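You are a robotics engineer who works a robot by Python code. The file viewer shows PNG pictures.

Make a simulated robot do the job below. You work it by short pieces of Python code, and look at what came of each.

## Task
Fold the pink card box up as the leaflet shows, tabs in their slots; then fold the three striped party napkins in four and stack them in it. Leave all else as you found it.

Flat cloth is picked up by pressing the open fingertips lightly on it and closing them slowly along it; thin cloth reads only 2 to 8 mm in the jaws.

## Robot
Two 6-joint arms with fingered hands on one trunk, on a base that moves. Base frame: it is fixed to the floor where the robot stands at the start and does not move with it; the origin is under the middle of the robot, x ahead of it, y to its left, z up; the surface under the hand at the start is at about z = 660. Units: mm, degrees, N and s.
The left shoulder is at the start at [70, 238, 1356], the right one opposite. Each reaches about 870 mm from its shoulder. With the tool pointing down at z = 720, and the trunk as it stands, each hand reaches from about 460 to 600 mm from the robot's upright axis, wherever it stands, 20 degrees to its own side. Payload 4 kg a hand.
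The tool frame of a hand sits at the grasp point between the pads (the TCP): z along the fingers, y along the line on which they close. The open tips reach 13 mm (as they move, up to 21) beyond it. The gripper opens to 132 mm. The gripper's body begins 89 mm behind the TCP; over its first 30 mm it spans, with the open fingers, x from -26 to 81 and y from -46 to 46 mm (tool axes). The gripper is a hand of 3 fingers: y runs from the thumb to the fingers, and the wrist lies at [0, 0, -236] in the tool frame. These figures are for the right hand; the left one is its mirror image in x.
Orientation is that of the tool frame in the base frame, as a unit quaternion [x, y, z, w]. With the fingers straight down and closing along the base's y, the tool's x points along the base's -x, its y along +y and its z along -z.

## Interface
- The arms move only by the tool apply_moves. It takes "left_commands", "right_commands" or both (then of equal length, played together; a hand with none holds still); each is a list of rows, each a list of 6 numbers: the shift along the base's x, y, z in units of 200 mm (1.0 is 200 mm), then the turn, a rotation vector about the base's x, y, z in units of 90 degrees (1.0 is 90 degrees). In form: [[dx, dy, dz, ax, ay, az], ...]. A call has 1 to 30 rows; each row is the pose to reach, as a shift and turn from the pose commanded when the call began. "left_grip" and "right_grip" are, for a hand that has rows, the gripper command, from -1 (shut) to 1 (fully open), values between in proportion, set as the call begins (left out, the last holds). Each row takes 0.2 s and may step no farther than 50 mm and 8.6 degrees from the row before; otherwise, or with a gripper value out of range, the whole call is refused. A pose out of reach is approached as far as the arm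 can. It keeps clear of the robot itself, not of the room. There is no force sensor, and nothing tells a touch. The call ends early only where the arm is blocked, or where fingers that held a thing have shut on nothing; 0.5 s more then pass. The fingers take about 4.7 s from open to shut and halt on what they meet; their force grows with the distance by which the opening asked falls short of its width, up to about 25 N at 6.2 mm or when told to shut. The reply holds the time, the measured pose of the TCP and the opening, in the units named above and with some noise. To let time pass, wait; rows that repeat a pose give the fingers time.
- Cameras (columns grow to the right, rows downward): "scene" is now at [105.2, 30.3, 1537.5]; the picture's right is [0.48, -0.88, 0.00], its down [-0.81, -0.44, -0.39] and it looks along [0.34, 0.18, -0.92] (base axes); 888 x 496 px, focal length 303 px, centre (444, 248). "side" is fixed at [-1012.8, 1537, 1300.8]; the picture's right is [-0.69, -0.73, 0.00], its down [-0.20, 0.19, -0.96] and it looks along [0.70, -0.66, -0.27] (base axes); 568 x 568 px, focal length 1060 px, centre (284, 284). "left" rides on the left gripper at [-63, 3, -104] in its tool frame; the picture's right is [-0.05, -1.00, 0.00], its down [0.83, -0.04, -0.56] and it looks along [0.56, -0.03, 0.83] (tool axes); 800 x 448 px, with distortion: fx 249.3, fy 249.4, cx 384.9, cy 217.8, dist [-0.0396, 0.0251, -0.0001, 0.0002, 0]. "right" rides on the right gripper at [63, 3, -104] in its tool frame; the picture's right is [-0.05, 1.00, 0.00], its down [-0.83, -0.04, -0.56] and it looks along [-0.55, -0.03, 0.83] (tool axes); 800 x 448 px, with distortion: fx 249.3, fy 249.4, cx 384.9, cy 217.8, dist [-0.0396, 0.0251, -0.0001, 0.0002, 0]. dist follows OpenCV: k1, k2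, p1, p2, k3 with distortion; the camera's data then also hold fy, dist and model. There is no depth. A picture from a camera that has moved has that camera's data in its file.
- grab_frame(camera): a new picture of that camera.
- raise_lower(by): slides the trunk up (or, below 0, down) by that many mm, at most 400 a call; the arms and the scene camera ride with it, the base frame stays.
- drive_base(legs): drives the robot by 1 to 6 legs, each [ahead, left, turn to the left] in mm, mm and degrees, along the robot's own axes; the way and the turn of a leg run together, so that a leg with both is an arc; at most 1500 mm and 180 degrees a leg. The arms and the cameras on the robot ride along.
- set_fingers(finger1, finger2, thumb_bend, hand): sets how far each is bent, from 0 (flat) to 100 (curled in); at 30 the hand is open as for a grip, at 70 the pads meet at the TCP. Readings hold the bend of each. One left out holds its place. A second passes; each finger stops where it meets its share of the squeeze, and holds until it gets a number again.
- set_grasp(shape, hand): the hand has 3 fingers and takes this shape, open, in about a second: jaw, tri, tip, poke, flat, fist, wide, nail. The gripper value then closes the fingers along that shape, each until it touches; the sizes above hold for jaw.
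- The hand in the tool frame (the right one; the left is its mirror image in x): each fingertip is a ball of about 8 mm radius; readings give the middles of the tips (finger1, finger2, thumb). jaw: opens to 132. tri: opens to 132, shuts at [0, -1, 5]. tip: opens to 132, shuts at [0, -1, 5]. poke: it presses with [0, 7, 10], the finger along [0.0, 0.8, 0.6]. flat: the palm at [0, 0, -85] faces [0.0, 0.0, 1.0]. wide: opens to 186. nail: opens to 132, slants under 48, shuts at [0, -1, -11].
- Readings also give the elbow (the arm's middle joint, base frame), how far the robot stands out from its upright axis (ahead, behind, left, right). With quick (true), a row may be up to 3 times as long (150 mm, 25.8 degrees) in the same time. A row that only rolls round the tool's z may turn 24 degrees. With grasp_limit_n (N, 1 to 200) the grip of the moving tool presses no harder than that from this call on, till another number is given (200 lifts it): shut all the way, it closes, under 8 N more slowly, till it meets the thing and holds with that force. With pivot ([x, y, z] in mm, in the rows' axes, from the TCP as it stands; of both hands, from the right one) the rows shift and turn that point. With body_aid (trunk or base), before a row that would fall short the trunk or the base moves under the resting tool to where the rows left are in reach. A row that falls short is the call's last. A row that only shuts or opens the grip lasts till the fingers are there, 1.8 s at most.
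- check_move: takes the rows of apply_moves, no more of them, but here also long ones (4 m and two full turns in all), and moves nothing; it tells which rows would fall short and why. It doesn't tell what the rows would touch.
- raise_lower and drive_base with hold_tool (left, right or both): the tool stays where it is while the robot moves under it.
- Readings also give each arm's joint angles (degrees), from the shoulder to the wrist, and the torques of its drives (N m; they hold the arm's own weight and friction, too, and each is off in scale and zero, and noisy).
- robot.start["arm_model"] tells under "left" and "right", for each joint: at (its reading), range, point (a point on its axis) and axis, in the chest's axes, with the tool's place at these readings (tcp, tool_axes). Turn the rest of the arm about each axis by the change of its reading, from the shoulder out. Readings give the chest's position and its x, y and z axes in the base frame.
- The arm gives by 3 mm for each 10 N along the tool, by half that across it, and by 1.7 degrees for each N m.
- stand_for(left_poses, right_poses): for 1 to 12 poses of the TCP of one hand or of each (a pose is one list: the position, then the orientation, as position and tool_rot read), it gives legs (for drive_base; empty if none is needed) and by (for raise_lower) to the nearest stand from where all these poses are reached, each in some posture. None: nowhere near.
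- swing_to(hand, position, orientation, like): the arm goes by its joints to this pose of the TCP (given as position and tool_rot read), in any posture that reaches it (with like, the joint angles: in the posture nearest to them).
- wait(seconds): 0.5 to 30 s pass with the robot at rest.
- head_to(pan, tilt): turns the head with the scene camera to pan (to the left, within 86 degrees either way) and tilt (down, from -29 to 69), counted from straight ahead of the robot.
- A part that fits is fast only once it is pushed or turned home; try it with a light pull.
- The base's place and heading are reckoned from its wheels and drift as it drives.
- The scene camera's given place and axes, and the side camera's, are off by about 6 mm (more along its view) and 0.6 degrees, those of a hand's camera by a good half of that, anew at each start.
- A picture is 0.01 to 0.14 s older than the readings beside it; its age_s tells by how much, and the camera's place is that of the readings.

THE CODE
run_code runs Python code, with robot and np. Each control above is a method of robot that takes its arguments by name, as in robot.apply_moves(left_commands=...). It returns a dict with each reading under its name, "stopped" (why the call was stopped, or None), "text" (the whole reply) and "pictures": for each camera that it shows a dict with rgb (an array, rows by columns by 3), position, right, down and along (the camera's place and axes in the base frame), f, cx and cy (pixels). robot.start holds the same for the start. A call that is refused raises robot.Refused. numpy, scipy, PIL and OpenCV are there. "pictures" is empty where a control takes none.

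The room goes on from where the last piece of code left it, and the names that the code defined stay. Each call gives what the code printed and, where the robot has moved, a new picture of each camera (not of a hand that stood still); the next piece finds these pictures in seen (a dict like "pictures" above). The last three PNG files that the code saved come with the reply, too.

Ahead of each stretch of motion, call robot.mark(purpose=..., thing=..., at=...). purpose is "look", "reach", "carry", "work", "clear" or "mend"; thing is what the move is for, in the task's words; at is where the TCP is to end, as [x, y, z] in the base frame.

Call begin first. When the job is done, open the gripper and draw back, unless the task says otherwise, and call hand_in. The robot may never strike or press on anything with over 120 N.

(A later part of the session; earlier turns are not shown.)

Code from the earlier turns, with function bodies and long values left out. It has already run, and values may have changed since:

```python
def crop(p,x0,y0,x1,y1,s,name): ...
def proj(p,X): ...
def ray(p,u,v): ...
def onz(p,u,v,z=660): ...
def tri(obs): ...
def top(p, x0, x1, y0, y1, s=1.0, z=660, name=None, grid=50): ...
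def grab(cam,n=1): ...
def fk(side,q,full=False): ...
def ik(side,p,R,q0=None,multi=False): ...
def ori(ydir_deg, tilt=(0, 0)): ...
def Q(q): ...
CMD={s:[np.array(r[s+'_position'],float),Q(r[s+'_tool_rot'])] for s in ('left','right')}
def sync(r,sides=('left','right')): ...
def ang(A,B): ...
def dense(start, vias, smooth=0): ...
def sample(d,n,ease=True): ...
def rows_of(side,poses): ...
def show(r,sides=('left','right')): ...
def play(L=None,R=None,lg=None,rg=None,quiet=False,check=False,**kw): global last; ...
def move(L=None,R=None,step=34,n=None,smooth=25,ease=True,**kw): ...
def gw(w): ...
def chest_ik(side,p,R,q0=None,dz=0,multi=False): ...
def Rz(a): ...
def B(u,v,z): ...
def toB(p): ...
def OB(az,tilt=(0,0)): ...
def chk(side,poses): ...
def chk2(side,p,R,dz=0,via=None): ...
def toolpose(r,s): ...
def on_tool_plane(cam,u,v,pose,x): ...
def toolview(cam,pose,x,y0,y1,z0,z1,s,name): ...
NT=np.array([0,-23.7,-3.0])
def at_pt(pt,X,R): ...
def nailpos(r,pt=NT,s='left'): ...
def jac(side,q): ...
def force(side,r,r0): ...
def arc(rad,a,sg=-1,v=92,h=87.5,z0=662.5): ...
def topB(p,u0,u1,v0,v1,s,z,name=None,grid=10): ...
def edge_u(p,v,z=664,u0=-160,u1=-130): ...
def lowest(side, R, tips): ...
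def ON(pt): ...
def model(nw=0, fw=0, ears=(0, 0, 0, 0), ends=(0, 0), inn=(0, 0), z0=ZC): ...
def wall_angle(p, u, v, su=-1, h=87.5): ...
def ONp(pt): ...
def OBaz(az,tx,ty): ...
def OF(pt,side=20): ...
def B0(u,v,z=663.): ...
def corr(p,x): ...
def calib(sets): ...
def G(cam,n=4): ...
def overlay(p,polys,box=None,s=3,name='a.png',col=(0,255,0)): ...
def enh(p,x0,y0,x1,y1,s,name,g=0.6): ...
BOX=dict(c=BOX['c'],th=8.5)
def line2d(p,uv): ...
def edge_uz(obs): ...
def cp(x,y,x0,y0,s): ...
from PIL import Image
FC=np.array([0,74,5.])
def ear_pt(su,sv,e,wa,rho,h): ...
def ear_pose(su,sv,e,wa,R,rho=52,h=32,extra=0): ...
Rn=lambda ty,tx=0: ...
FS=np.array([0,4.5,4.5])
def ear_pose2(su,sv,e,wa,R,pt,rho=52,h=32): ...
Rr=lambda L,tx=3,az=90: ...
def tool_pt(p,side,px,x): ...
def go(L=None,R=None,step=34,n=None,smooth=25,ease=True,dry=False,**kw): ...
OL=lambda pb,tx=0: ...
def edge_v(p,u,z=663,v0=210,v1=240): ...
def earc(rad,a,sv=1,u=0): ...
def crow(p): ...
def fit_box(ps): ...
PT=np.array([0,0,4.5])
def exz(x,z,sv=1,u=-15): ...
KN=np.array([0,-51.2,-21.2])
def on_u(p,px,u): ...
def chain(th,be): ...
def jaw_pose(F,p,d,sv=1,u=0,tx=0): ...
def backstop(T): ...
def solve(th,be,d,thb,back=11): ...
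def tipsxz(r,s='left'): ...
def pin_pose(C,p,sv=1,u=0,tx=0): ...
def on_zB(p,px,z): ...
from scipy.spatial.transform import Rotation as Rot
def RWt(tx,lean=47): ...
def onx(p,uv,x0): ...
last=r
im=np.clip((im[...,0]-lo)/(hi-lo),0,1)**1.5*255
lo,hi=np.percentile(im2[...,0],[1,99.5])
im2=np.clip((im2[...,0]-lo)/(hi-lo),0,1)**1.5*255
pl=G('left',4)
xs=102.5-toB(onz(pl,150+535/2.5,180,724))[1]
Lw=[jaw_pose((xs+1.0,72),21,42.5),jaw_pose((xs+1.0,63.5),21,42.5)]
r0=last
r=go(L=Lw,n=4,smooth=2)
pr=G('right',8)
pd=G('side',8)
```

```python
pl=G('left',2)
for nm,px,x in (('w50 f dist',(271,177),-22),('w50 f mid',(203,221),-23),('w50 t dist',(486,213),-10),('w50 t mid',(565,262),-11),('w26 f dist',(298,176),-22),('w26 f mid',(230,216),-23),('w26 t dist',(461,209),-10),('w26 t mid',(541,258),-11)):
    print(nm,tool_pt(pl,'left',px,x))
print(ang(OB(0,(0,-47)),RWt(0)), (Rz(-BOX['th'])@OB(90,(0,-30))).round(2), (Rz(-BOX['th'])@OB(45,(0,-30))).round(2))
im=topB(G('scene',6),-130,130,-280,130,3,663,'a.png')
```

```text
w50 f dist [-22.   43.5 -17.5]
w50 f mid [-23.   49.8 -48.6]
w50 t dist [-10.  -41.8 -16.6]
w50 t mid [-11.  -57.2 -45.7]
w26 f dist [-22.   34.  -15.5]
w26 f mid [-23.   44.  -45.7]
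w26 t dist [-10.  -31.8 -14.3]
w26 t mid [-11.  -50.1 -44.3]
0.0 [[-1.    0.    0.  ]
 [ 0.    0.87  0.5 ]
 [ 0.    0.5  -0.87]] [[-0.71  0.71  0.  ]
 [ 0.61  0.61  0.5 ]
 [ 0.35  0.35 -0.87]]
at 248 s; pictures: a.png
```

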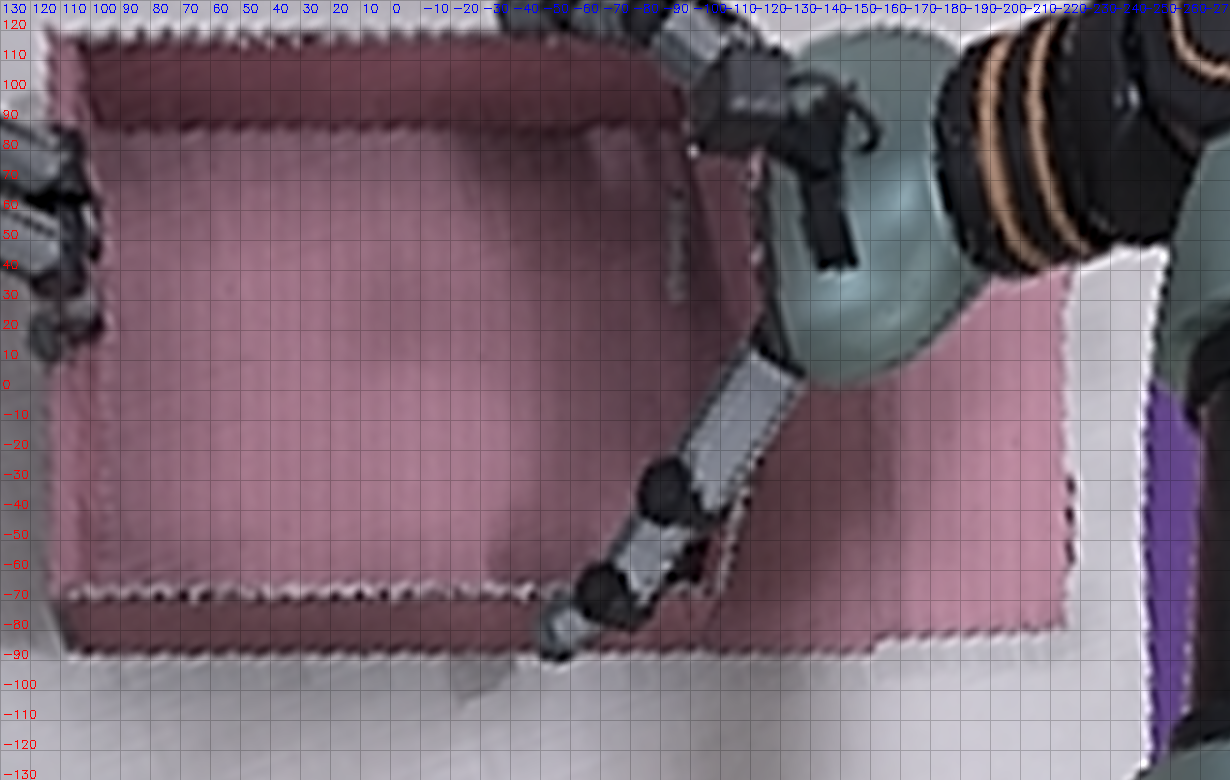

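```python
def handpts(w=50):
    y=w/2+8.5; k=(w-26)/24
    f=[np.array([y,5.]),np.array([34+9*k,-15.5-1.5*k]),np.array([44+6.5*k,-46-2*k]),np.array([28,-95.])]
    t=[np.array([-y,4.4]),np.array([-32-10*k,-14.5-2*k]),np.array([-50-7*k,-44.5-1.5*k]),np.array([-38,-95.])]
    out=[]
    for nm,x,ch in (('f1',12,f),('f2',-12,f),('th',0,t)):
        for i in range(3):
            for s in np.linspace(0,1,9)[:-1]:
                q=ch[i]+(ch[i+1]-ch[i])*s; rad=8+(i+s)*1.0
                if s==0 and i>0: rad=11+i*0.5
                out.append((nm+':%.1f'%(i+s),np.array([x,q[0],q[1]]),rad))
    return out
def segd(P,a,b):
    t=np.clip(((P-a)@(b-a))/((b-a)@(b-a)),0,1); return np.linalg.norm(P-(a+t[:,None]*(b-a)),axis=1),t*np.linalg.norm(b-a)
def flapline(g):
    d=lambda a: np.array([-np.cos(np.radians(a)),np.sin(np.radians(a))])
    if g<=90: return np.zeros(2),124*d(g)
    if g<=180: return np.array([0,60.]),np.array([0,60.])+64*d(g)
    return np.array([7,60.]),np.array([7,60.])+56*d(g)
def simflap(pose,g0,w=50):
    H=handpts(w); X=np.array([toB(pose[0]+pose[1]@h[1]) for h in H]); P=np.c_[102.5+X[:,1],X[:,2]-662]; rad=np.array([h[2] for h in H])+1.15
    for g in np.arange(min(g0+35,275),-1,-0.5):
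        a,b=flapline(g); d,s=segd(P,a,b); i=np.argmin(d-rad)
        if d[i]<rad[i]: return g,H[i][0],round(np.linalg.norm(b-a)-s[i],1),round((X[:,2]-rad).min()-661,1)
    return 0,None,None,round((X[:,2]-rad).min()-661,1)
FM=np.array([0,33.5,5.])
def rp(F,az,L,u=0): return at_pt(FM,exz(F[0],F[1],-1,u),OB(az,(0,-L)))
path=[((-101,22),0,64),((-100,36),0,62),((-93,54),0,57),((-79,72),5,52),((-60,88),20,47),((-37,99),38,42),((-12,104),56,38),((6,102),72,35),((22,95),84,33),((34,84),90,32),((40,70),90,31),((39.5,57),90,30),((38,48),90,29)]
g=10
for F,az,L in path:
    ps_=rp(F,az,L); res=simflap(ps_,g); g=res[0]; print(F,az,L,res,toB(ps_[0]-236*ps_[1][:,2]).round(),chest_ik('right',*ps_,multi=True)[0].round(1),chest_ik('right',*ps_,multi=True)[1].round())
for F,L in (((-145,22),64),((-145,22),60)):
    ps_=rp(F,0,L); print(chest_ik('right',*ps_,multi=True))
```

```text
(-101, 22) 0 64 (np.float64(26.0), 'f1:1.0', np.float64(1.4), np.float64(3.6)) [ -34. -420.  790.] 0.0 [ 12.  16.   0.  50.  76. -93. -30.]
(-100, 36) 0 62 (np.float64(32.0), 'f1:1.0', np.float64(0.0), np.float64(17.8)) [ -34. -415.  812.] 0.0 [  9.  16.   0.  59.  76. -93. -25.]
(-93, 54) 0 57 (np.float64(41.5), 'f1:0.0', np.float64(16.5), np.float64(36.3)) [ -33. -398.  848.] 0.0 [  5.  16.   0.  71.  72. -93. -17.]
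(-79, 72) 5 52 (np.float64(53.5), 'f1:0.0', np.float64(15.5), np.float64(54.9)) [ -33. -373.  881.] 0.0 [  3.  15.   0.  82.  66. -94. -14.]
(-60, 88) 20 47 (np.float64(66.0), 'f1:0.0', np.float64(14.3), np.float64(64.0)) [ -31. -347.  906.] 0.0 [  2.  12.   0.  88.  59. -95. -24.]
(-37, 99) 38 42 (np.float64(78.5), 'f1:0.0', np.float64(14.3), np.float64(64.2)) [ -26. -316.  927.] 0.0 [  2.   8.   0.  93.  50. -98. -39.]
(-12, 104) 56 38 (np.float64(92.5), 'f1:0.0', np.float64(15.7), np.float64(62.6)) [ -19. -285.  939.] 0.0 [   3.    2.    0.   95.   41. -100.  -56.]
(6, 102) 72 35 (np.float64(113.0), 'f1:0.0', np.float64(19.4), np.float64(58.3)) [ -10. -261.  944.] 0.0 [   4.   -2.    0.   94.   33. -101.  -73.]
(22, 95) 84 33 (np.float64(134.5), 'f1:0.0', np.float64(22.0), np.float64(51.6)) [  -4. -240.  941.] 0.0 [   4.   -6.    0.   93.   27. -100.  -86.]
(34, 84) 90 32 (np.float64(156.5), 'f1:0.0', np.float64(23.1), np.float64(41.4)) [  -0. -225.  933.] 0.0 [  5.  -8.   0.  91.  24. -98. -93.]
(40, 70) 90 31 (np.float64(178.0), 'f1:0.0', np.float64(23.7), np.float64(28.4)) [  -0. -215.  922.] 0.0 [  5.  -9.   0.  89.  21. -96. -94.]
(39.5, 57) 90 30 (np.float64(200.5), 'f2:0.0', np.float64(24.7), np.float64(16.4)) [   0. -213.  911.] 0.0 [  5. -10.   0.  87.  20. -94. -94.]
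(38, 48) 90 29 (np.float64(216.0), 'f1:0.0', np.float64(24.2), np.float64(8.4)) [  -0. -211.  905.] 0.0 [  5. -10.   0.  85.  19. -93. -95.]
(np.float64(3.6174110338950005e-13), array([ 17.05915748,  19.47004511,   0.        ,  41.47953803,
        77.47162595, -95.58431945, -35.7405259 ]))
(np.float64(5.274795747850125e-13), array([ 13.59336521,  19.6959208 ,   0.        ,  49.80662398,
        75.511869  , -93.91275395, -30.91978825]))
at 248 s; pictures: none, as the robot has not moved
```

```python
for dz in (0,60,100,130):
    for p in (14,18,22,26,30):
        ps_=pin_pose((3,14),p,-1); t=chk2('right',*ps_,dz=dz)
        if 'OK' in t: break
    print('dz',dz,'right p',p,t)
    for L in (26,29,32,35,38,41):
        ps_=at_pt([12,33.5,5],B(33,15,668),OB(0,(0,L))); t=chk2('left',*ps_,dz=dz)
        if 'OK' in t: break
    print('       left L',L,t)
```

```text
dz 0 right p 26 0 [  5. -10.   0.  83.  16. -90. -96.] OK
       left L 35 0 [ -2.  -9.   0.  87.  26. -82.   3.] OK
dz 60 right p 26 0 [  8.  -9.   0.  68.  18. -79. -99.] OK
       left L 32 0 [  1.  -9.   0.  73.  24. -72.  -1.] OK
dz 100 right p 22 0 [ 11.  -9.   0.  58.  13. -71. -99.] OK
       left L 29 0 [  5. -10.   0.  62.  21. -65.  -2.] OK
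dz 130 right p 22 0 [  15.   -9.    0.   46.   15.  -63. -101.] OK
       left L 29 0 [  9.  -9.   0.  51.  24. -58.  -5.] OK
at 248 s; pictures: scene, side
```

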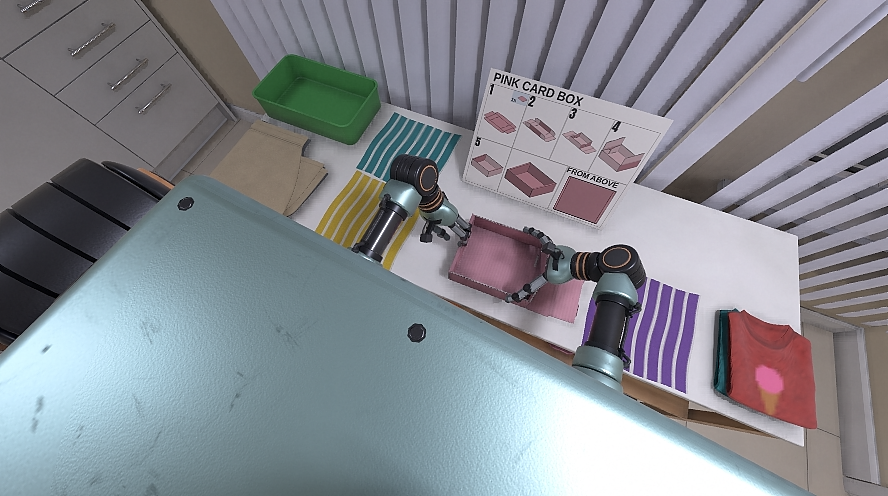

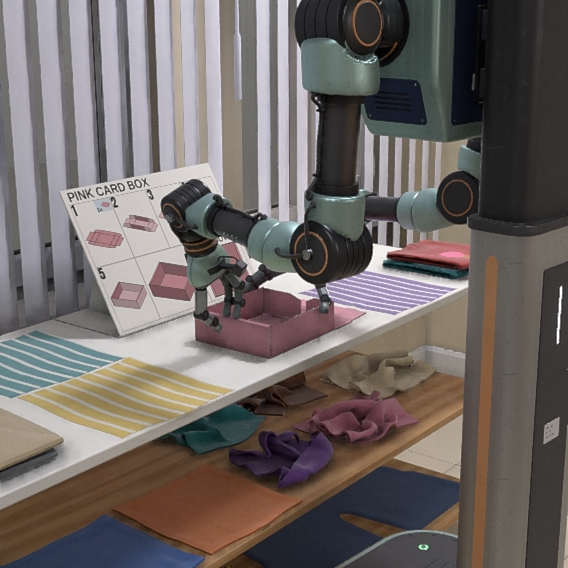

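```python
gww=lambda w: float(np.clip(w/93-1,-1,1))
pR,RR=CMD['right']
Rend=rp((-142,25),0,62)
Rp=[(B(-1,-58,757),RWt(-1,49)),(B(-18,-150,762),RWt(0,55)),(Rend[0]+[0,0,32],RWt(0,61)),Rend]
go(R=Rp,dry=True)
robot.mark(purpose='reach',thing='pink card box left end wall (to tilt the box)',at=pin_pose((1.5,43),18)[0].tolist())
r=go(L=[jaw_pose((2,74),21,42.5),jaw_pose((19,73),19.5,42.5),jaw_pose((21.5,64),19,42.5)],R=[(pR,RR)],n=4,smooth=4,rg=1)
r=go(L=[pin_pose((1.5,43),18)],R=Rp[:1],n=4,smooth=4)
robot.mark(purpose='reach',thing='pink card box right flap',at=Rend[0].tolist())
r=go(L=[pin_pose((1.5,43),18)],R=Rp[1:],n=16,smooth=30,lg=-1,rg=gww(50))
print(tipsxz(r),tipsxz(r,'right'),r['right_bend'])
pd=G('side',4); crop(pd,150,230,450,400,4,'b.png')
```

```text
in reach, 9 rows
left [370.5, 342.2, 723.2] err [-0.5  0.5 -0.6] 0.5deg w 26.2 q [-4.1, -4.8, 0.0, 103.5, 14.6, -96.9, -81.6] tq [7.05, -1.75, 0.48, 3.78, 0.23, 0.03, -0.03] tips [[-11.9, 21.3, 5.0], [12.4, 21.2, 5.1], [0.3, -21.5, 4.5]]
right [395.8, 195.9, 713.1] err [ 0.3  0.6 -0.4] 0.2deg w 185.8 q [3.6, -8.0, 0.0, 81.6, 38.7, -88.6, -9.1] tq [7.34, -2.59, 0.15, 5.68, 0.75, -0.07, -0.07] tips [[12.1, 102.3, -11.5], [-11.5, 103.3, -13.6], [0.6, -102.0, -14.9]]
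chest [-24.2, 185.7, 1245.6] t 249.1
left [370.7, 341.7, 708.8] err [-0.3  0.2 -1. ] 0.5deg w 26.2 q [-4.1, -5.3, 0.0, 101.1, 13.1, -94.6, -82.4] tq [7.37, -1.86, 0.44, 4.22, 0.2, -0.09, -0.03] tips [[-11.9, 21.3, 5.0], [12.4, 21.2, 5.1], [0.3, -21.5, 4.5]]
right [396.1, 183.1, 756.5] err [ 0.2  0.  -0.5] 0.5deg w 185.8 q [3.5, -6.1, 0.0, 89.0, 42.7, -95.2, -3.2] tq [7.13, -2.12, 0.01, 5.57, 0.78, -0.05, -0.06] tips [[12.1, 101.4, -12.1], [-11.5, 103.3, -13.6], [-0.3, -102.3, -16.2]]
chest [-24.3, 185.4, 1245.6] t 250.3
left [371.0, 341.8, 708.9] err [-0.   0.3 -0.9] 0.4deg w 6.5 q [-4.1, -5.4, 0.0, 101.1, 12.7, -94.7, -82.4] tq [7.87, -1.89, 0.46, 4.15, 0.32, -0.03, -0.02] tips [[-12.4, 10.5, 5.7], [12.1, 11.2, 5.2], [0.5, -10.8, 3.6]]
right [394.7, -11.0, 689.0] err [-0.  -0.4 -0.8] 0.5deg w 50.2 q [13.0, 19.9, 0.0, 50.0, 77.4, -94.3, -31.3] tq [7.77, 4.82, 0.02, 5.01, 0.71, -0.39, -0.03] tips [[12.8, 33.4, 5.4], [-11.7, 32.5, 5.0], [-0.1, -34.7, 3.7]]
chest [-24.0, 184.7, 1245.6] t 254.4
[[11.7, 44.3, -12.3], [12.0, 45.0, 12.2], [-9.3, 39.6, 0.5]] [[-136.2, 35.3, -0.2], [-148.2, 13.9, -1.1], [-143.4, 24.6, -68.3]] [55.0, 55.0, 55.0]
at 254 s; pictures: scene, right, left, side, b.png
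```

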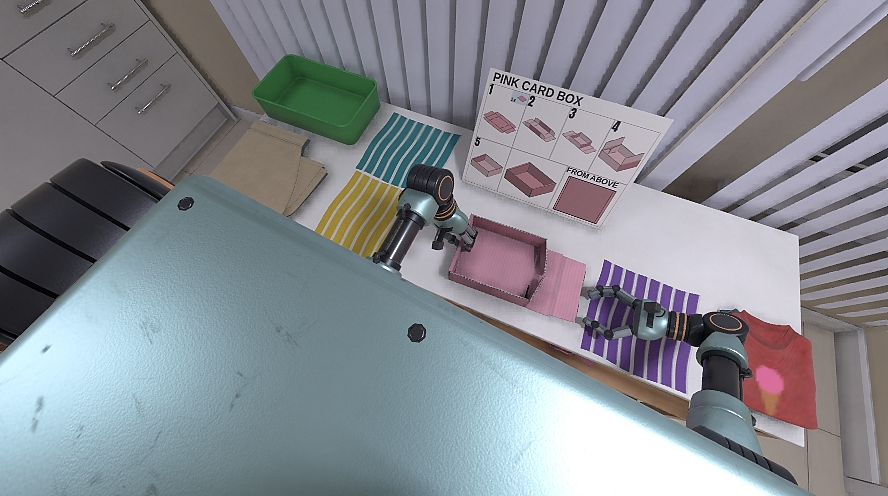

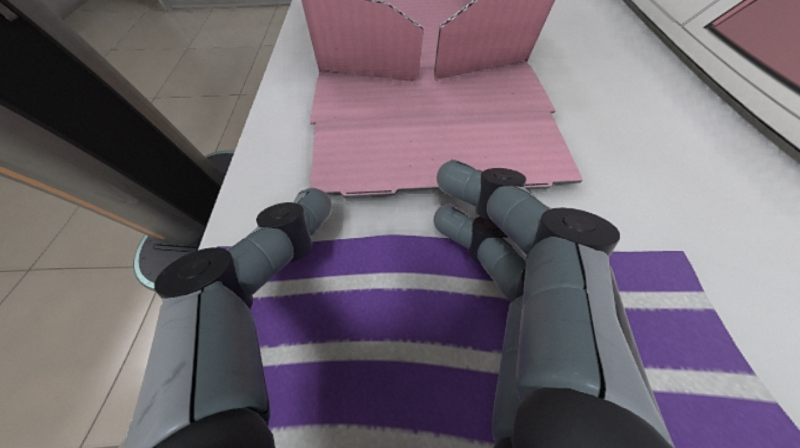

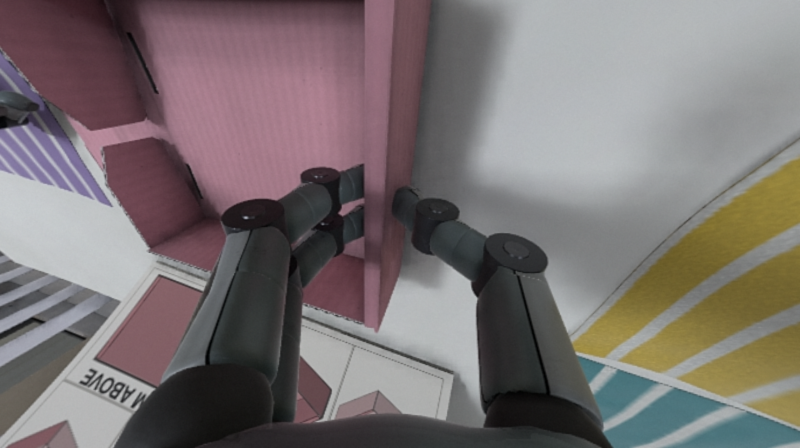

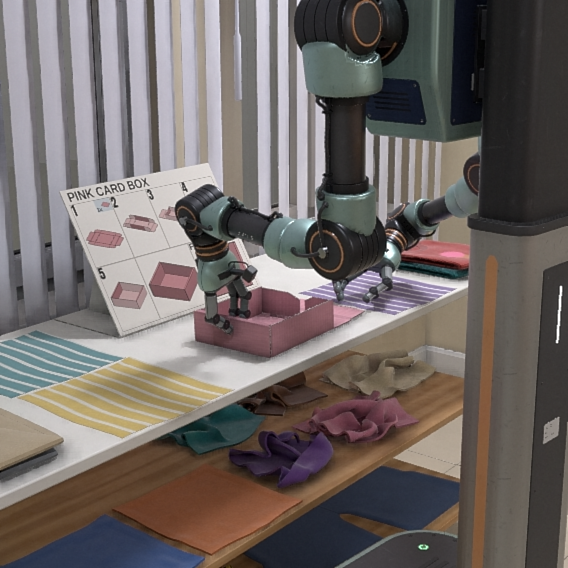

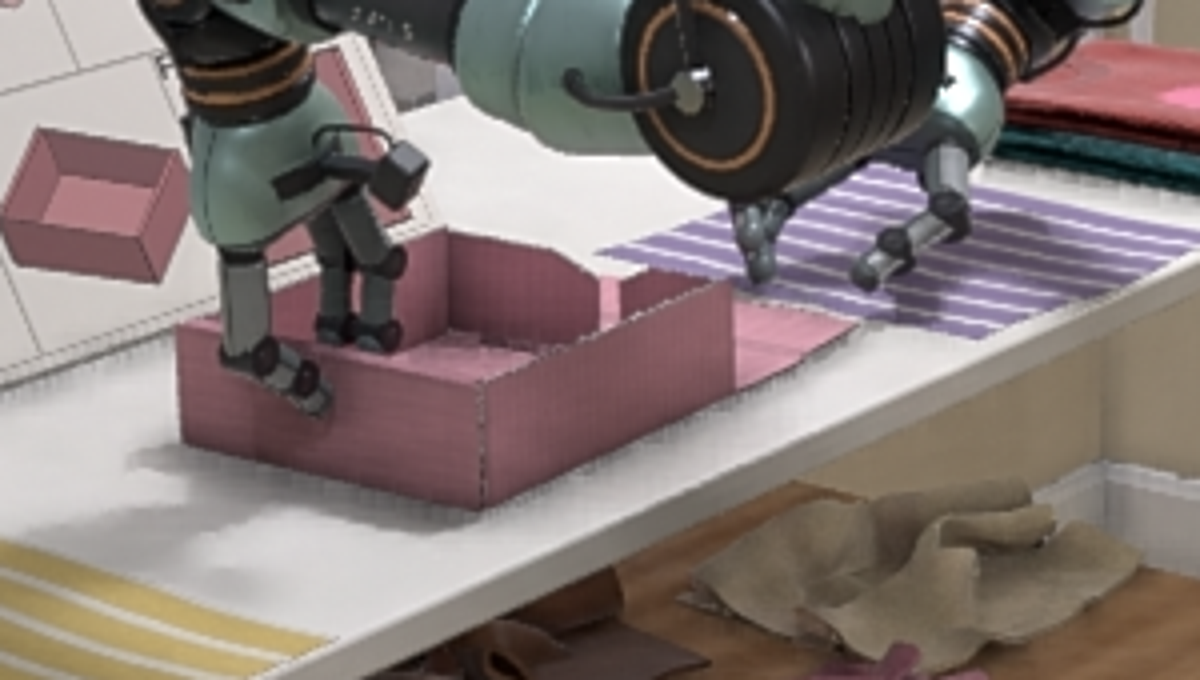

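```python
pr=G('right',3)
for px in [(311,192),(581,181),(420,188),(370,195),(311,123),(555,112)]: print(px,toB(onz(pr,px[0],px[1],664)).round(1))
E0=exz(-1.2,-1.3,1,0)
def tiltL(a,dv=0,dz=0,base=pin_pose((1.5,43),18)):
    Rm=Rz(BOX['th'])@Rot.from_euler('x',-a,degrees=True).as_matrix()@Rz(-BOX['th'])
    return (E0+Rm@(base[0]-E0)+Rz(BOX['th'])@np.array([0,dv,dz]),Rm@base[1])
Lw=[tiltL(5,0.5,0),tiltL(11,0.5,0)]
robot.mark(purpose='work',thing='pink card box (tilt to raise the right flap)',at=Lw[-1][0].tolist())
r=go(L=Lw,n=5,smooth=3)
print(tipsxz(r))
pr=G('right',3); Image.fromarray(pr['rgb']).save('a.png')
pd=G('side',6); crop(pd,150,230,450,400,4,'b.png')
```

```text
(311, 192) [ -79.9 -220.8  664. ]
(581, 181) [  89.  -222.4  664. ]
(420, 188) [ -11.  -221.9  664. ]
(370, 195) [ -42.3 -225.3  664. ]
(311, 123) [ -87.2 -157.6  664. ]
(555, 112) [  94.9 -159.9  664. ]
left [368.9, 351.9, 709.1] err [-0.5  0.7 -0. ] 0.4deg w 6.5 q [-5.1, 4.6, 0.0, 98.9, 33.6, -89.7, -81.6] tq [7.91, 1.35, 0.48, 4.06, 0.51, 0.03, 0.01] tips [[-12.4, 10.5, 5.7], [12.1, 11.2, 5.2], [0.5, -10.8, 3.6]]
chest [-24.2, 185.1, 1245.6] t 255.8
[[1.5, 46.8, -12.7], [1.8, 47.5, 11.8], [-18.1, 38.2, 0.0]]
at 256 s; pictures: scene, left, side, a.png, b.png
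```

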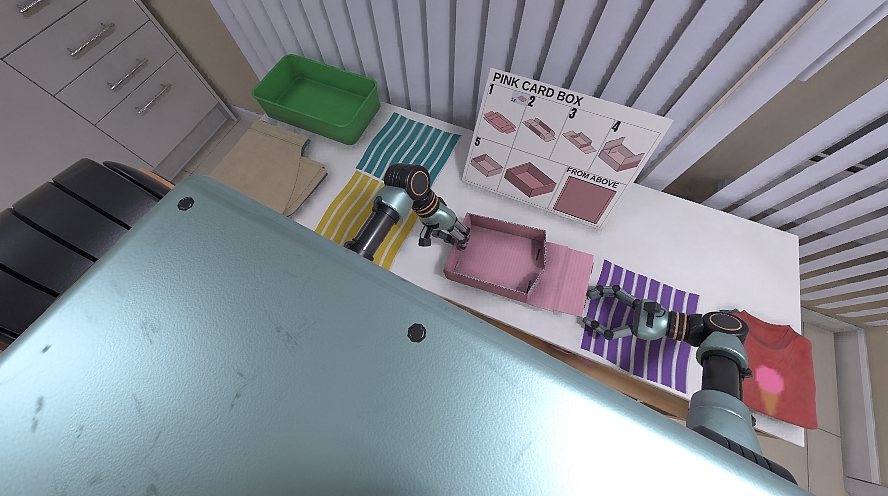

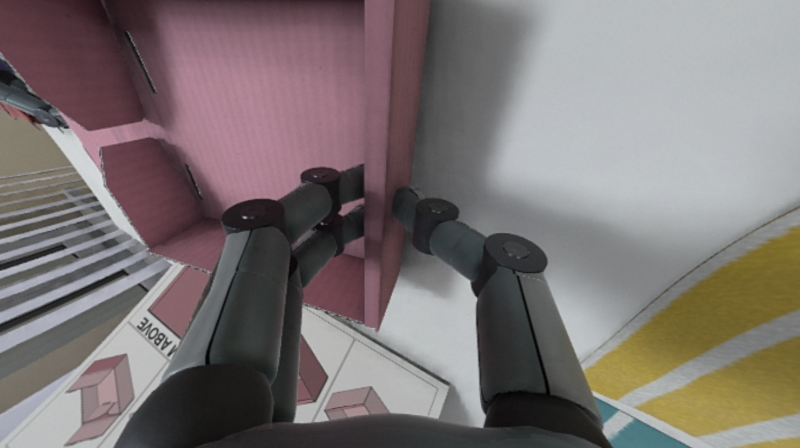

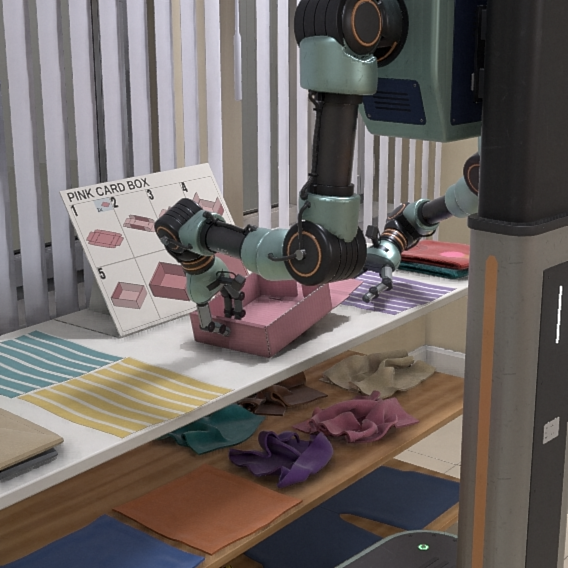

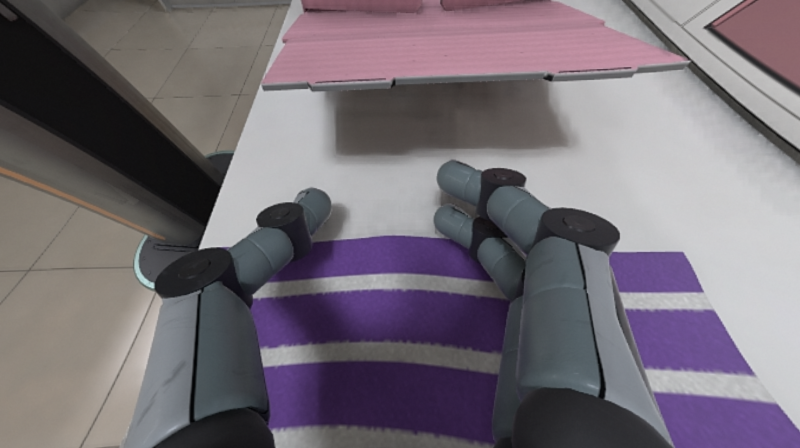

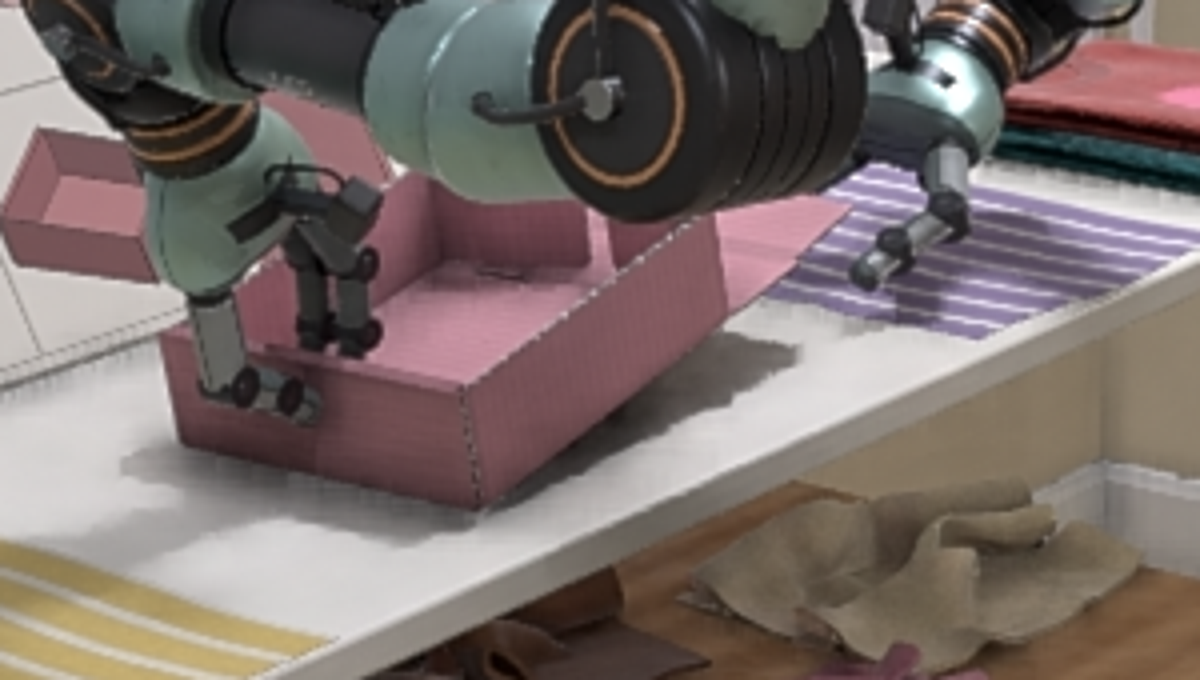

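```python
LA=tiltL(11,-17,0.7); LB=tiltL(9.5,-17,-7); LC=tiltL(4,-18,-8); LD=tiltL(-1.0,-18.5,-8)
BOX['c']=B(0,-17,0)[:2]
RA=rp((-101,25),0,62)
go(L=[LA,LB,LC,LD],dry=True)
robot.mark(purpose='reach',thing='pink card box right flap (fingers under it)',at=RA[0].tolist())
r=go(L=[LA],R=[RA],n=4)
r0=r
robot.mark(purpose='work',thing='pink card box right end wall (fold up)',at=RA[0].tolist())
r=go(L=[LB,LC,LD],R=[RA],n=7,smooth=3)
print('F L',Rz(-BOX['th'])@force('left',r,r0),'F R',Rz(-BOX['th'])@force('right',r,r0),tipsxz(r),tipsxz(r,'right'))
pd=G('side',6); crop(pd,150,230,450,400,4,'b.png')
ps=G('scene',4); overlay(ps,model(90,90,ears=(90,75,90,75),ends=(90,27),inn=(180,0)),(420,180,680,370),5,'a.png')
```

```text
in reach, 3 rows
left [372.2, 334.8, 709.1] err [-0.1  0.9 -0.7] 0.3deg w 6.5 q [-4.7, 1.3, 0.0, 98.7, 30.3, -90.1, -82.0] tq [7.86, 0.01, 0.56, 4.07, 0.4, -0.06, -0.03] tips [[-12.4, 10.5, 5.7], [12.1, 11.2, 5.2], [0.5, -10.8, 3.6]]
right [389.9, 13.3, 689.4] err [-0.9  0.2 -0.4] 0.5deg w 50.2 q [10.6, 17.8, 0.0, 54.8, 76.5, -93.1, -28.4] tq [7.51, 4.47, -0.16, 4.92, 0.66, -0.34, -0.05] tips [[12.8, 33.4, 5.4], [-11.7, 32.5, 5.0], [-0.1, -34.7, 3.7]]
chest [-24.2, 185.0, 1245.6] t 256.9
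left [374.6, 325.6, 707.1] err [0.5 3.2 5.4] 0.6deg w 7.0 q [-3.6, -9.2, 0.0, 99.9, 8.1, -94.0, -83.4] tq [4.01, -4.31, 0.52, 1.04, 0.43, 0.16, -0.02] tips [[-12.1, 10.5, 3.3], [11.8, 10.2, 5.7], [0.2, -9.6, 3.2]]
right [389.7, 12.8, 689.7] err [-1.1 -0.3 -0.1] 0.4deg w 50.2 q [10.8, 17.8, 0.0, 54.5, 76.5, -93.1, -28.5] tq [7.39, 4.54, -0.26, 5.37, 0.95, -0.52, -0.1] tips [[12.8, 33.4, 5.4], [-11.7, 32.5, 5.0], [-0.1, -34.7, 3.7]]
chest [-25.5, 184.9, 1245.7] t 258.8
F L [2.16139377 8.86726434 9.        ] F R [ 0.92049091  0.0519277  -1.7       ] [[10.5, 44.5, -11.1], [10.8, 42.3, 12.8], [-8.8, 38.7, 1.2]] [[-94.9, 36.0, -1.2], [-106.9, 14.6, -2.2], [-102.1, 25.3, -69.4]]
at 259 s; pictures: scene, right, left, side, b.png, a.png
```

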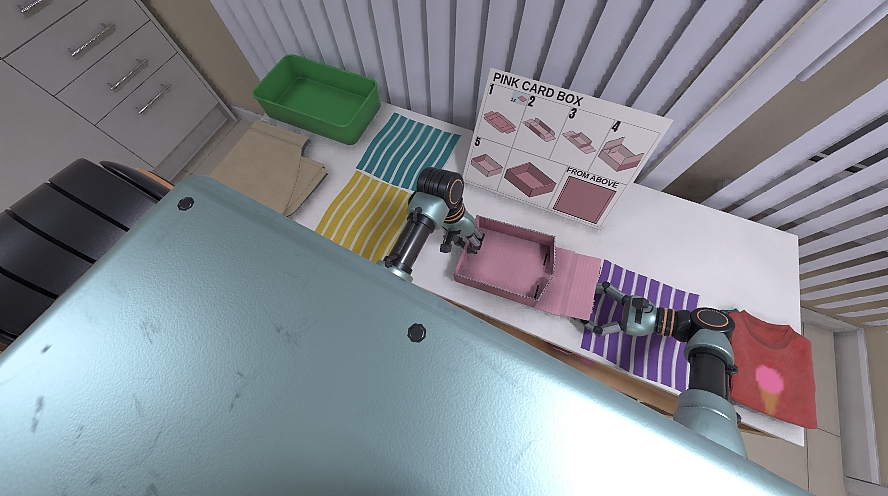

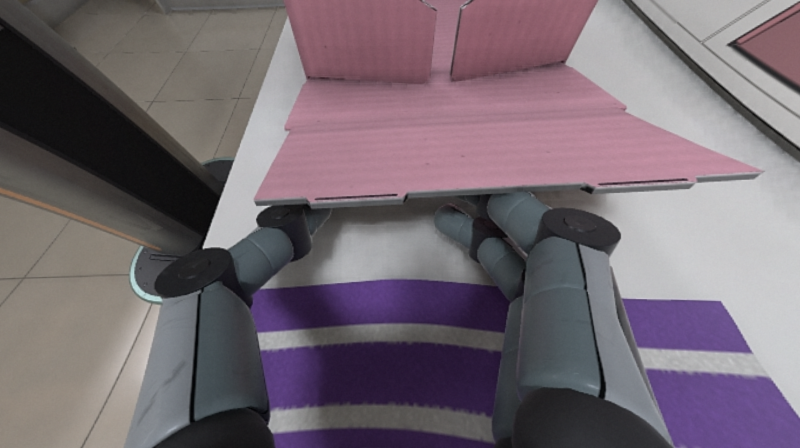

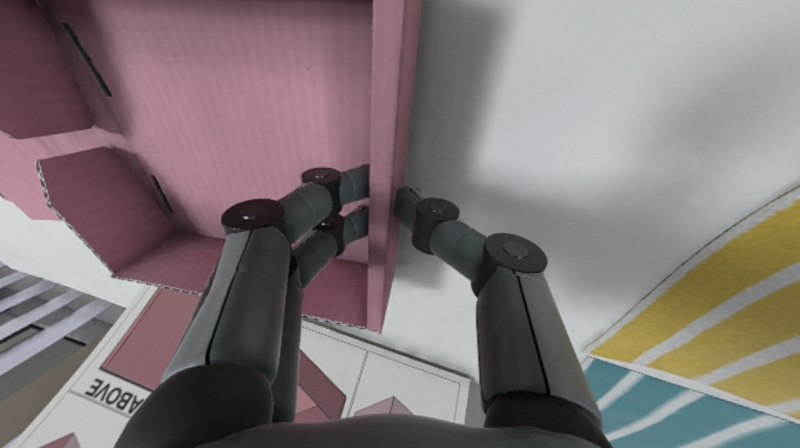

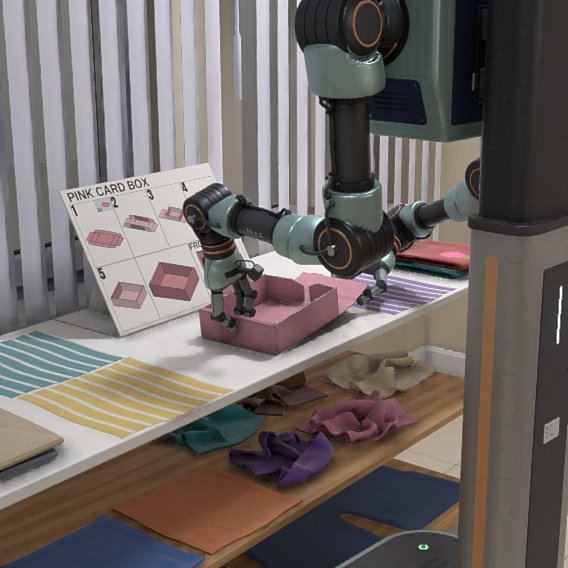

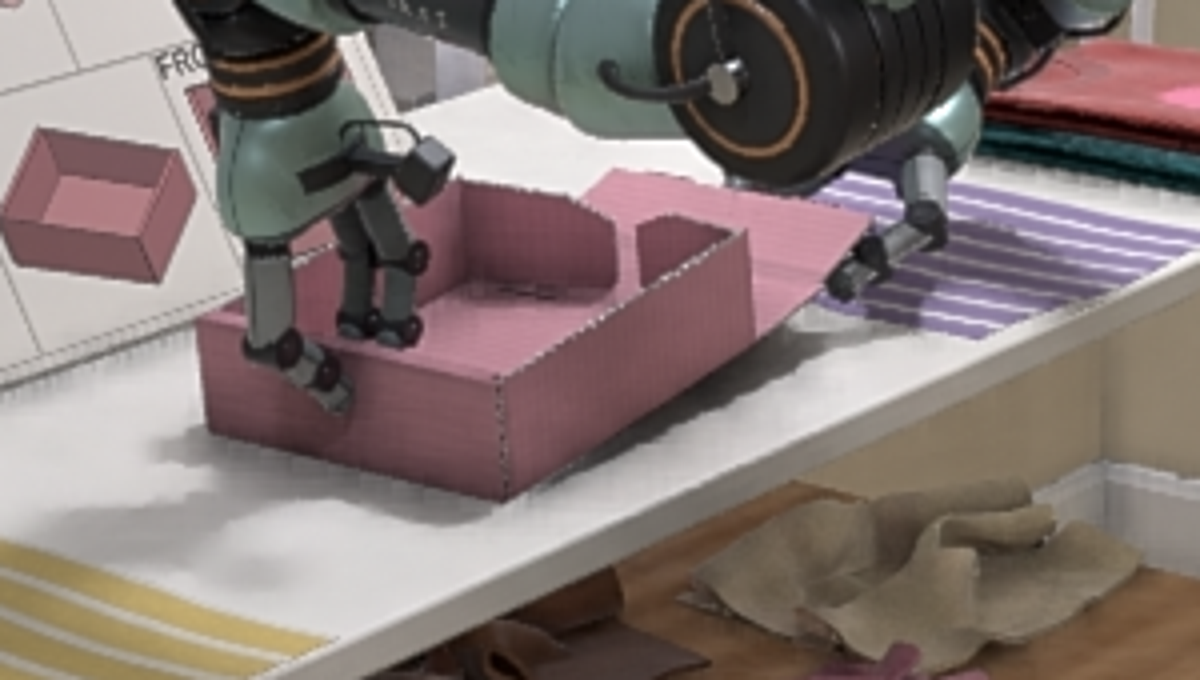

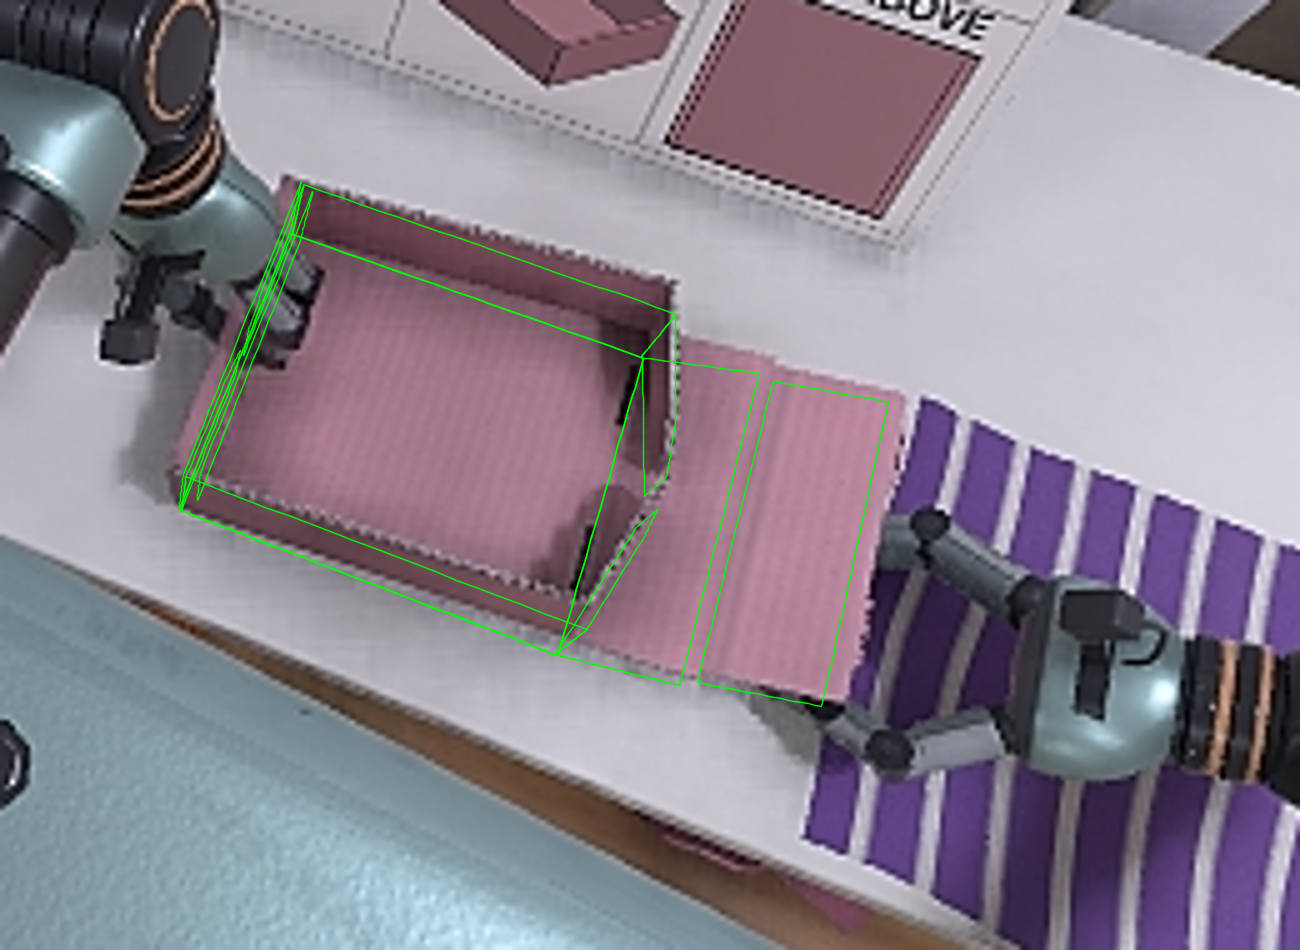

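```python
LF=np.array([12,21.3,5.])
def lpress(v,z,L=39.5,u=0,tx=2): return at_pt(LF,B(u,v,z),OB(0,(tx,L)))
Lw=[pin_pose((-2,52),20),pin_pose((-4,86),22),at_pt(PT,B(-12,62,762),OB(-45,(0,31))),lpress(24,735),lpress(21,700)]
go(L=Lw+[lpress(20,660)],smooth=10,dry=True)
robot.mark(purpose='mend',thing='pink card box floor (hold it down)',at=Lw[-1][0].tolist())
r=go(L=[pin_pose((0,42.5),18.5)],n=3,lg=gw(26))
r=go(L=Lw,smooth=14)
pd=G('side',6); crop(pd,150,230,450,400,4,'b.png')
pl=G('left',3); overlay(pl,model(90,90,ears=(90,75,90,75),ends=(90,27),inn=(180,0)),None,1.6,'a.png')
```

```text
Traceback (most recent call last):
  File "code145", line 4, in <module>
    go(L=Lw+[lpress(20,660)],smooth=10,dry=True)
    ~~^^^^^^^^^^^^^^^^^^^^^^^^^^^^^^^^^^^^^^^^^^
  File "code76", line 11, in go
    if 'short' in t: raise RuntimeError('not moved: '+t.split('\n')[0])
                     ^^^^^^^^^^^^^^^^^^^^^^^^^^^^^^^^^^^^^^^^^^^^^^^^^^
RuntimeError: not moved: left hand would fall short: row 14, 15, 16 (row 14: the arm would meet the robot's body; short by 6.0 mm and 5.0 degrees; another posture of the arm reaches the last pose; with body_aid the robot looks for a place from which the rows are in reach)
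at 259 s; pictures: scene, side
```

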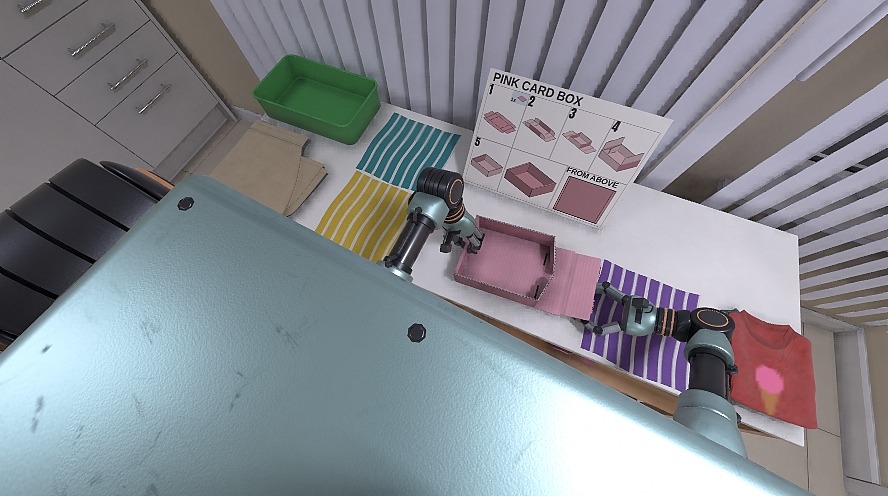

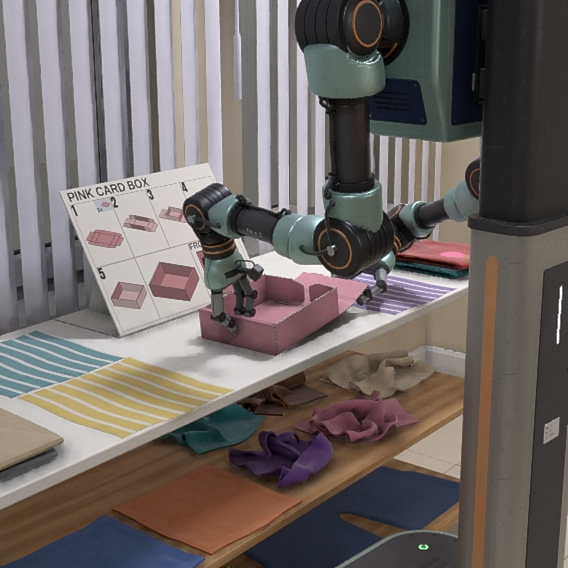

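```python
for v,L,u,tx in [(20,39.5,0,2),(25,39.5,0,2),(30,39.5,0,0),(35,37,0,0),(40,35,0,0),(20,42,0,0),(10,46,0,0),(25,40,20,6),(25,40,20,10)]:
    out=[]
    for z in (735,700,660):
        ps_=lpress(v,z,L,u,tx); e,q=chest_ik('left',*ps_,multi=True); out.append(q[1].round(1))
    cl=(95.5-v)*np.cos(np.radians(L))-57*np.sin(np.radians(L))-14
    print(v,L,u,tx,out,'clear %.1f'%cl,chk2('left',*lpress(v,660,L,u,tx))[-60:])
```

```text
20 39.5 0 2 [np.float64(-11.2), np.float64(-9.9), np.float64(-8.7)] clear 8.0 0 [ -4.  -9.   0.  85.  31. -81.   1.] OK
25 39.5 0 2 [np.float64(-10.2), np.float64(-9.1), np.float64(-8.0)] clear 4.1 0 [ -4.  -8.   0.  86.  32. -81.   1.] OK
30 39.5 0 0 [np.float64(-9.7), np.float64(-8.6), np.float64(-7.5)] clear 0.3 0 [ -5.  -8.   0.  87.  32. -79.   0.] OK
35 37 0 0 [np.float64(-10.7), np.float64(-9.5), np.float64(-8.2)] clear 0.0 0 [ -6.  -8.   0.  88.  29. -80.   1.] OK
40 35 0 0 [np.float64(-11.3), np.float64(-10.0), np.float64(-8.7)] clear -1.2 0 [ -6.  -9.   0.  89.  27. -81.   2.] OK
20 42 0 0 [np.float64(-9.9), np.float64(-8.7), np.float64(-7.6)] clear 4.0 0 [ -5.  -8.   0.  86.  35. -78.  -1.] OK
10 46 0 0 [np.float64(-9.0), np.float64(-8.0), np.float64(-7.0)] clear 4.4 0 [ -5.  -7.   0.  83.  40. -77.  -3.] OK
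25 40 20 6 [np.float64(-8.0), np.float64(-7.2), np.float64(-6.4)] clear 3.4 0 [  3.  -6.   0.  79.  34. -84.   2.] OK
25 40 20 10 [np.float64(-7.3), np.float64(-6.6), np.float64(-5.9)] clear 3.4 0 [  6.  -6.   0.  75.  35. -87.   3.] OK
at 259 s; pictures: scene, side
```

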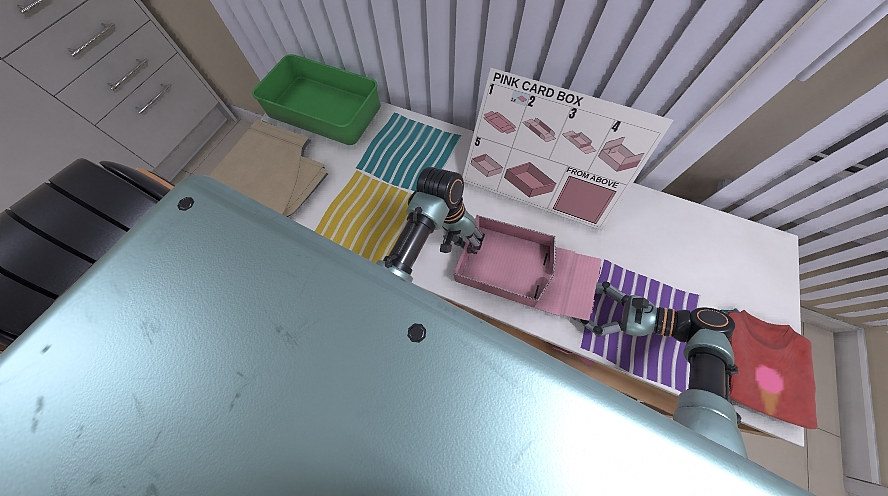

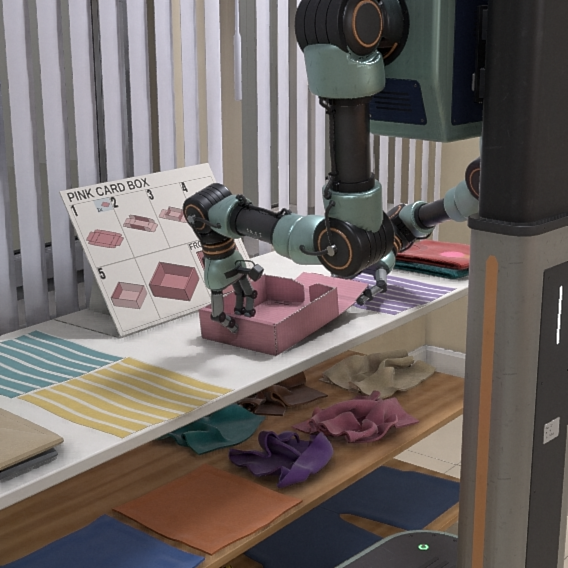

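```python
lp=lambda v,z: lpress(v,z,41,4,4)
Lw=[pin_pose((-2,52),20),pin_pose((-4,86),23),at_pt(PT,B(-8,68,760),OB(-45,(2,32))),lp(38,735),lp(24,700)]
go(L=Lw+[lp(18,660)],smooth=14,dry=True)
robot.mark(purpose='mend',thing='pink card box floor (hold it down)',at=Lw[-1][0].tolist())
r=go(L=[pin_pose((0,42.5),18.5)],n=3,lg=gw(26))
r=go(L=Lw,smooth=14)
pd=G('side',6); crop(pd,150,230,450,400,4,'b.png')
pl=G('left',3); overlay(pl,model(90,90,ears=(90,75,90,75),ends=(90,27),inn=(180,0)),None,1.6,'a.png')
```

```text
in reach, 18 rows
left [373.3, 327.0, 709.5] err [-0.2  0.7  0.2] 0.3deg w 27.0 q [-3.8, -8.0, 0.0, 100.6, 10.5, -94.5, -83.0] tq [7.23, -1.55, 0.51, 4.01, 0.3, 0.02, -0.01] tips [[-12.0, 21.1, 5.4], [11.8, 20.4, 5.7], [0.5, -21.6, 4.7]]
chest [-24.1, 184.6, 1245.6] t 259.9
left [370.5, 239.8, 713.1] err [-0.3  0.3  0.1] 0.3deg w 27.3 q [-3.6, -8.0, 0.0, 92.6, 33.2, -88.7, 5.5] tq [6.87, -2.04, 0.45, 4.2, 0.44, -0.06, -0.02] tips [[-12.0, 21.1, 5.4], [13.0, 21.4, 4.5], [0.5, -21.6, 4.7]]
chest [-24.2, 184.7, 1245.6] t 263.8
at 264 s; pictures: scene, left, side, b.png, a.png
```

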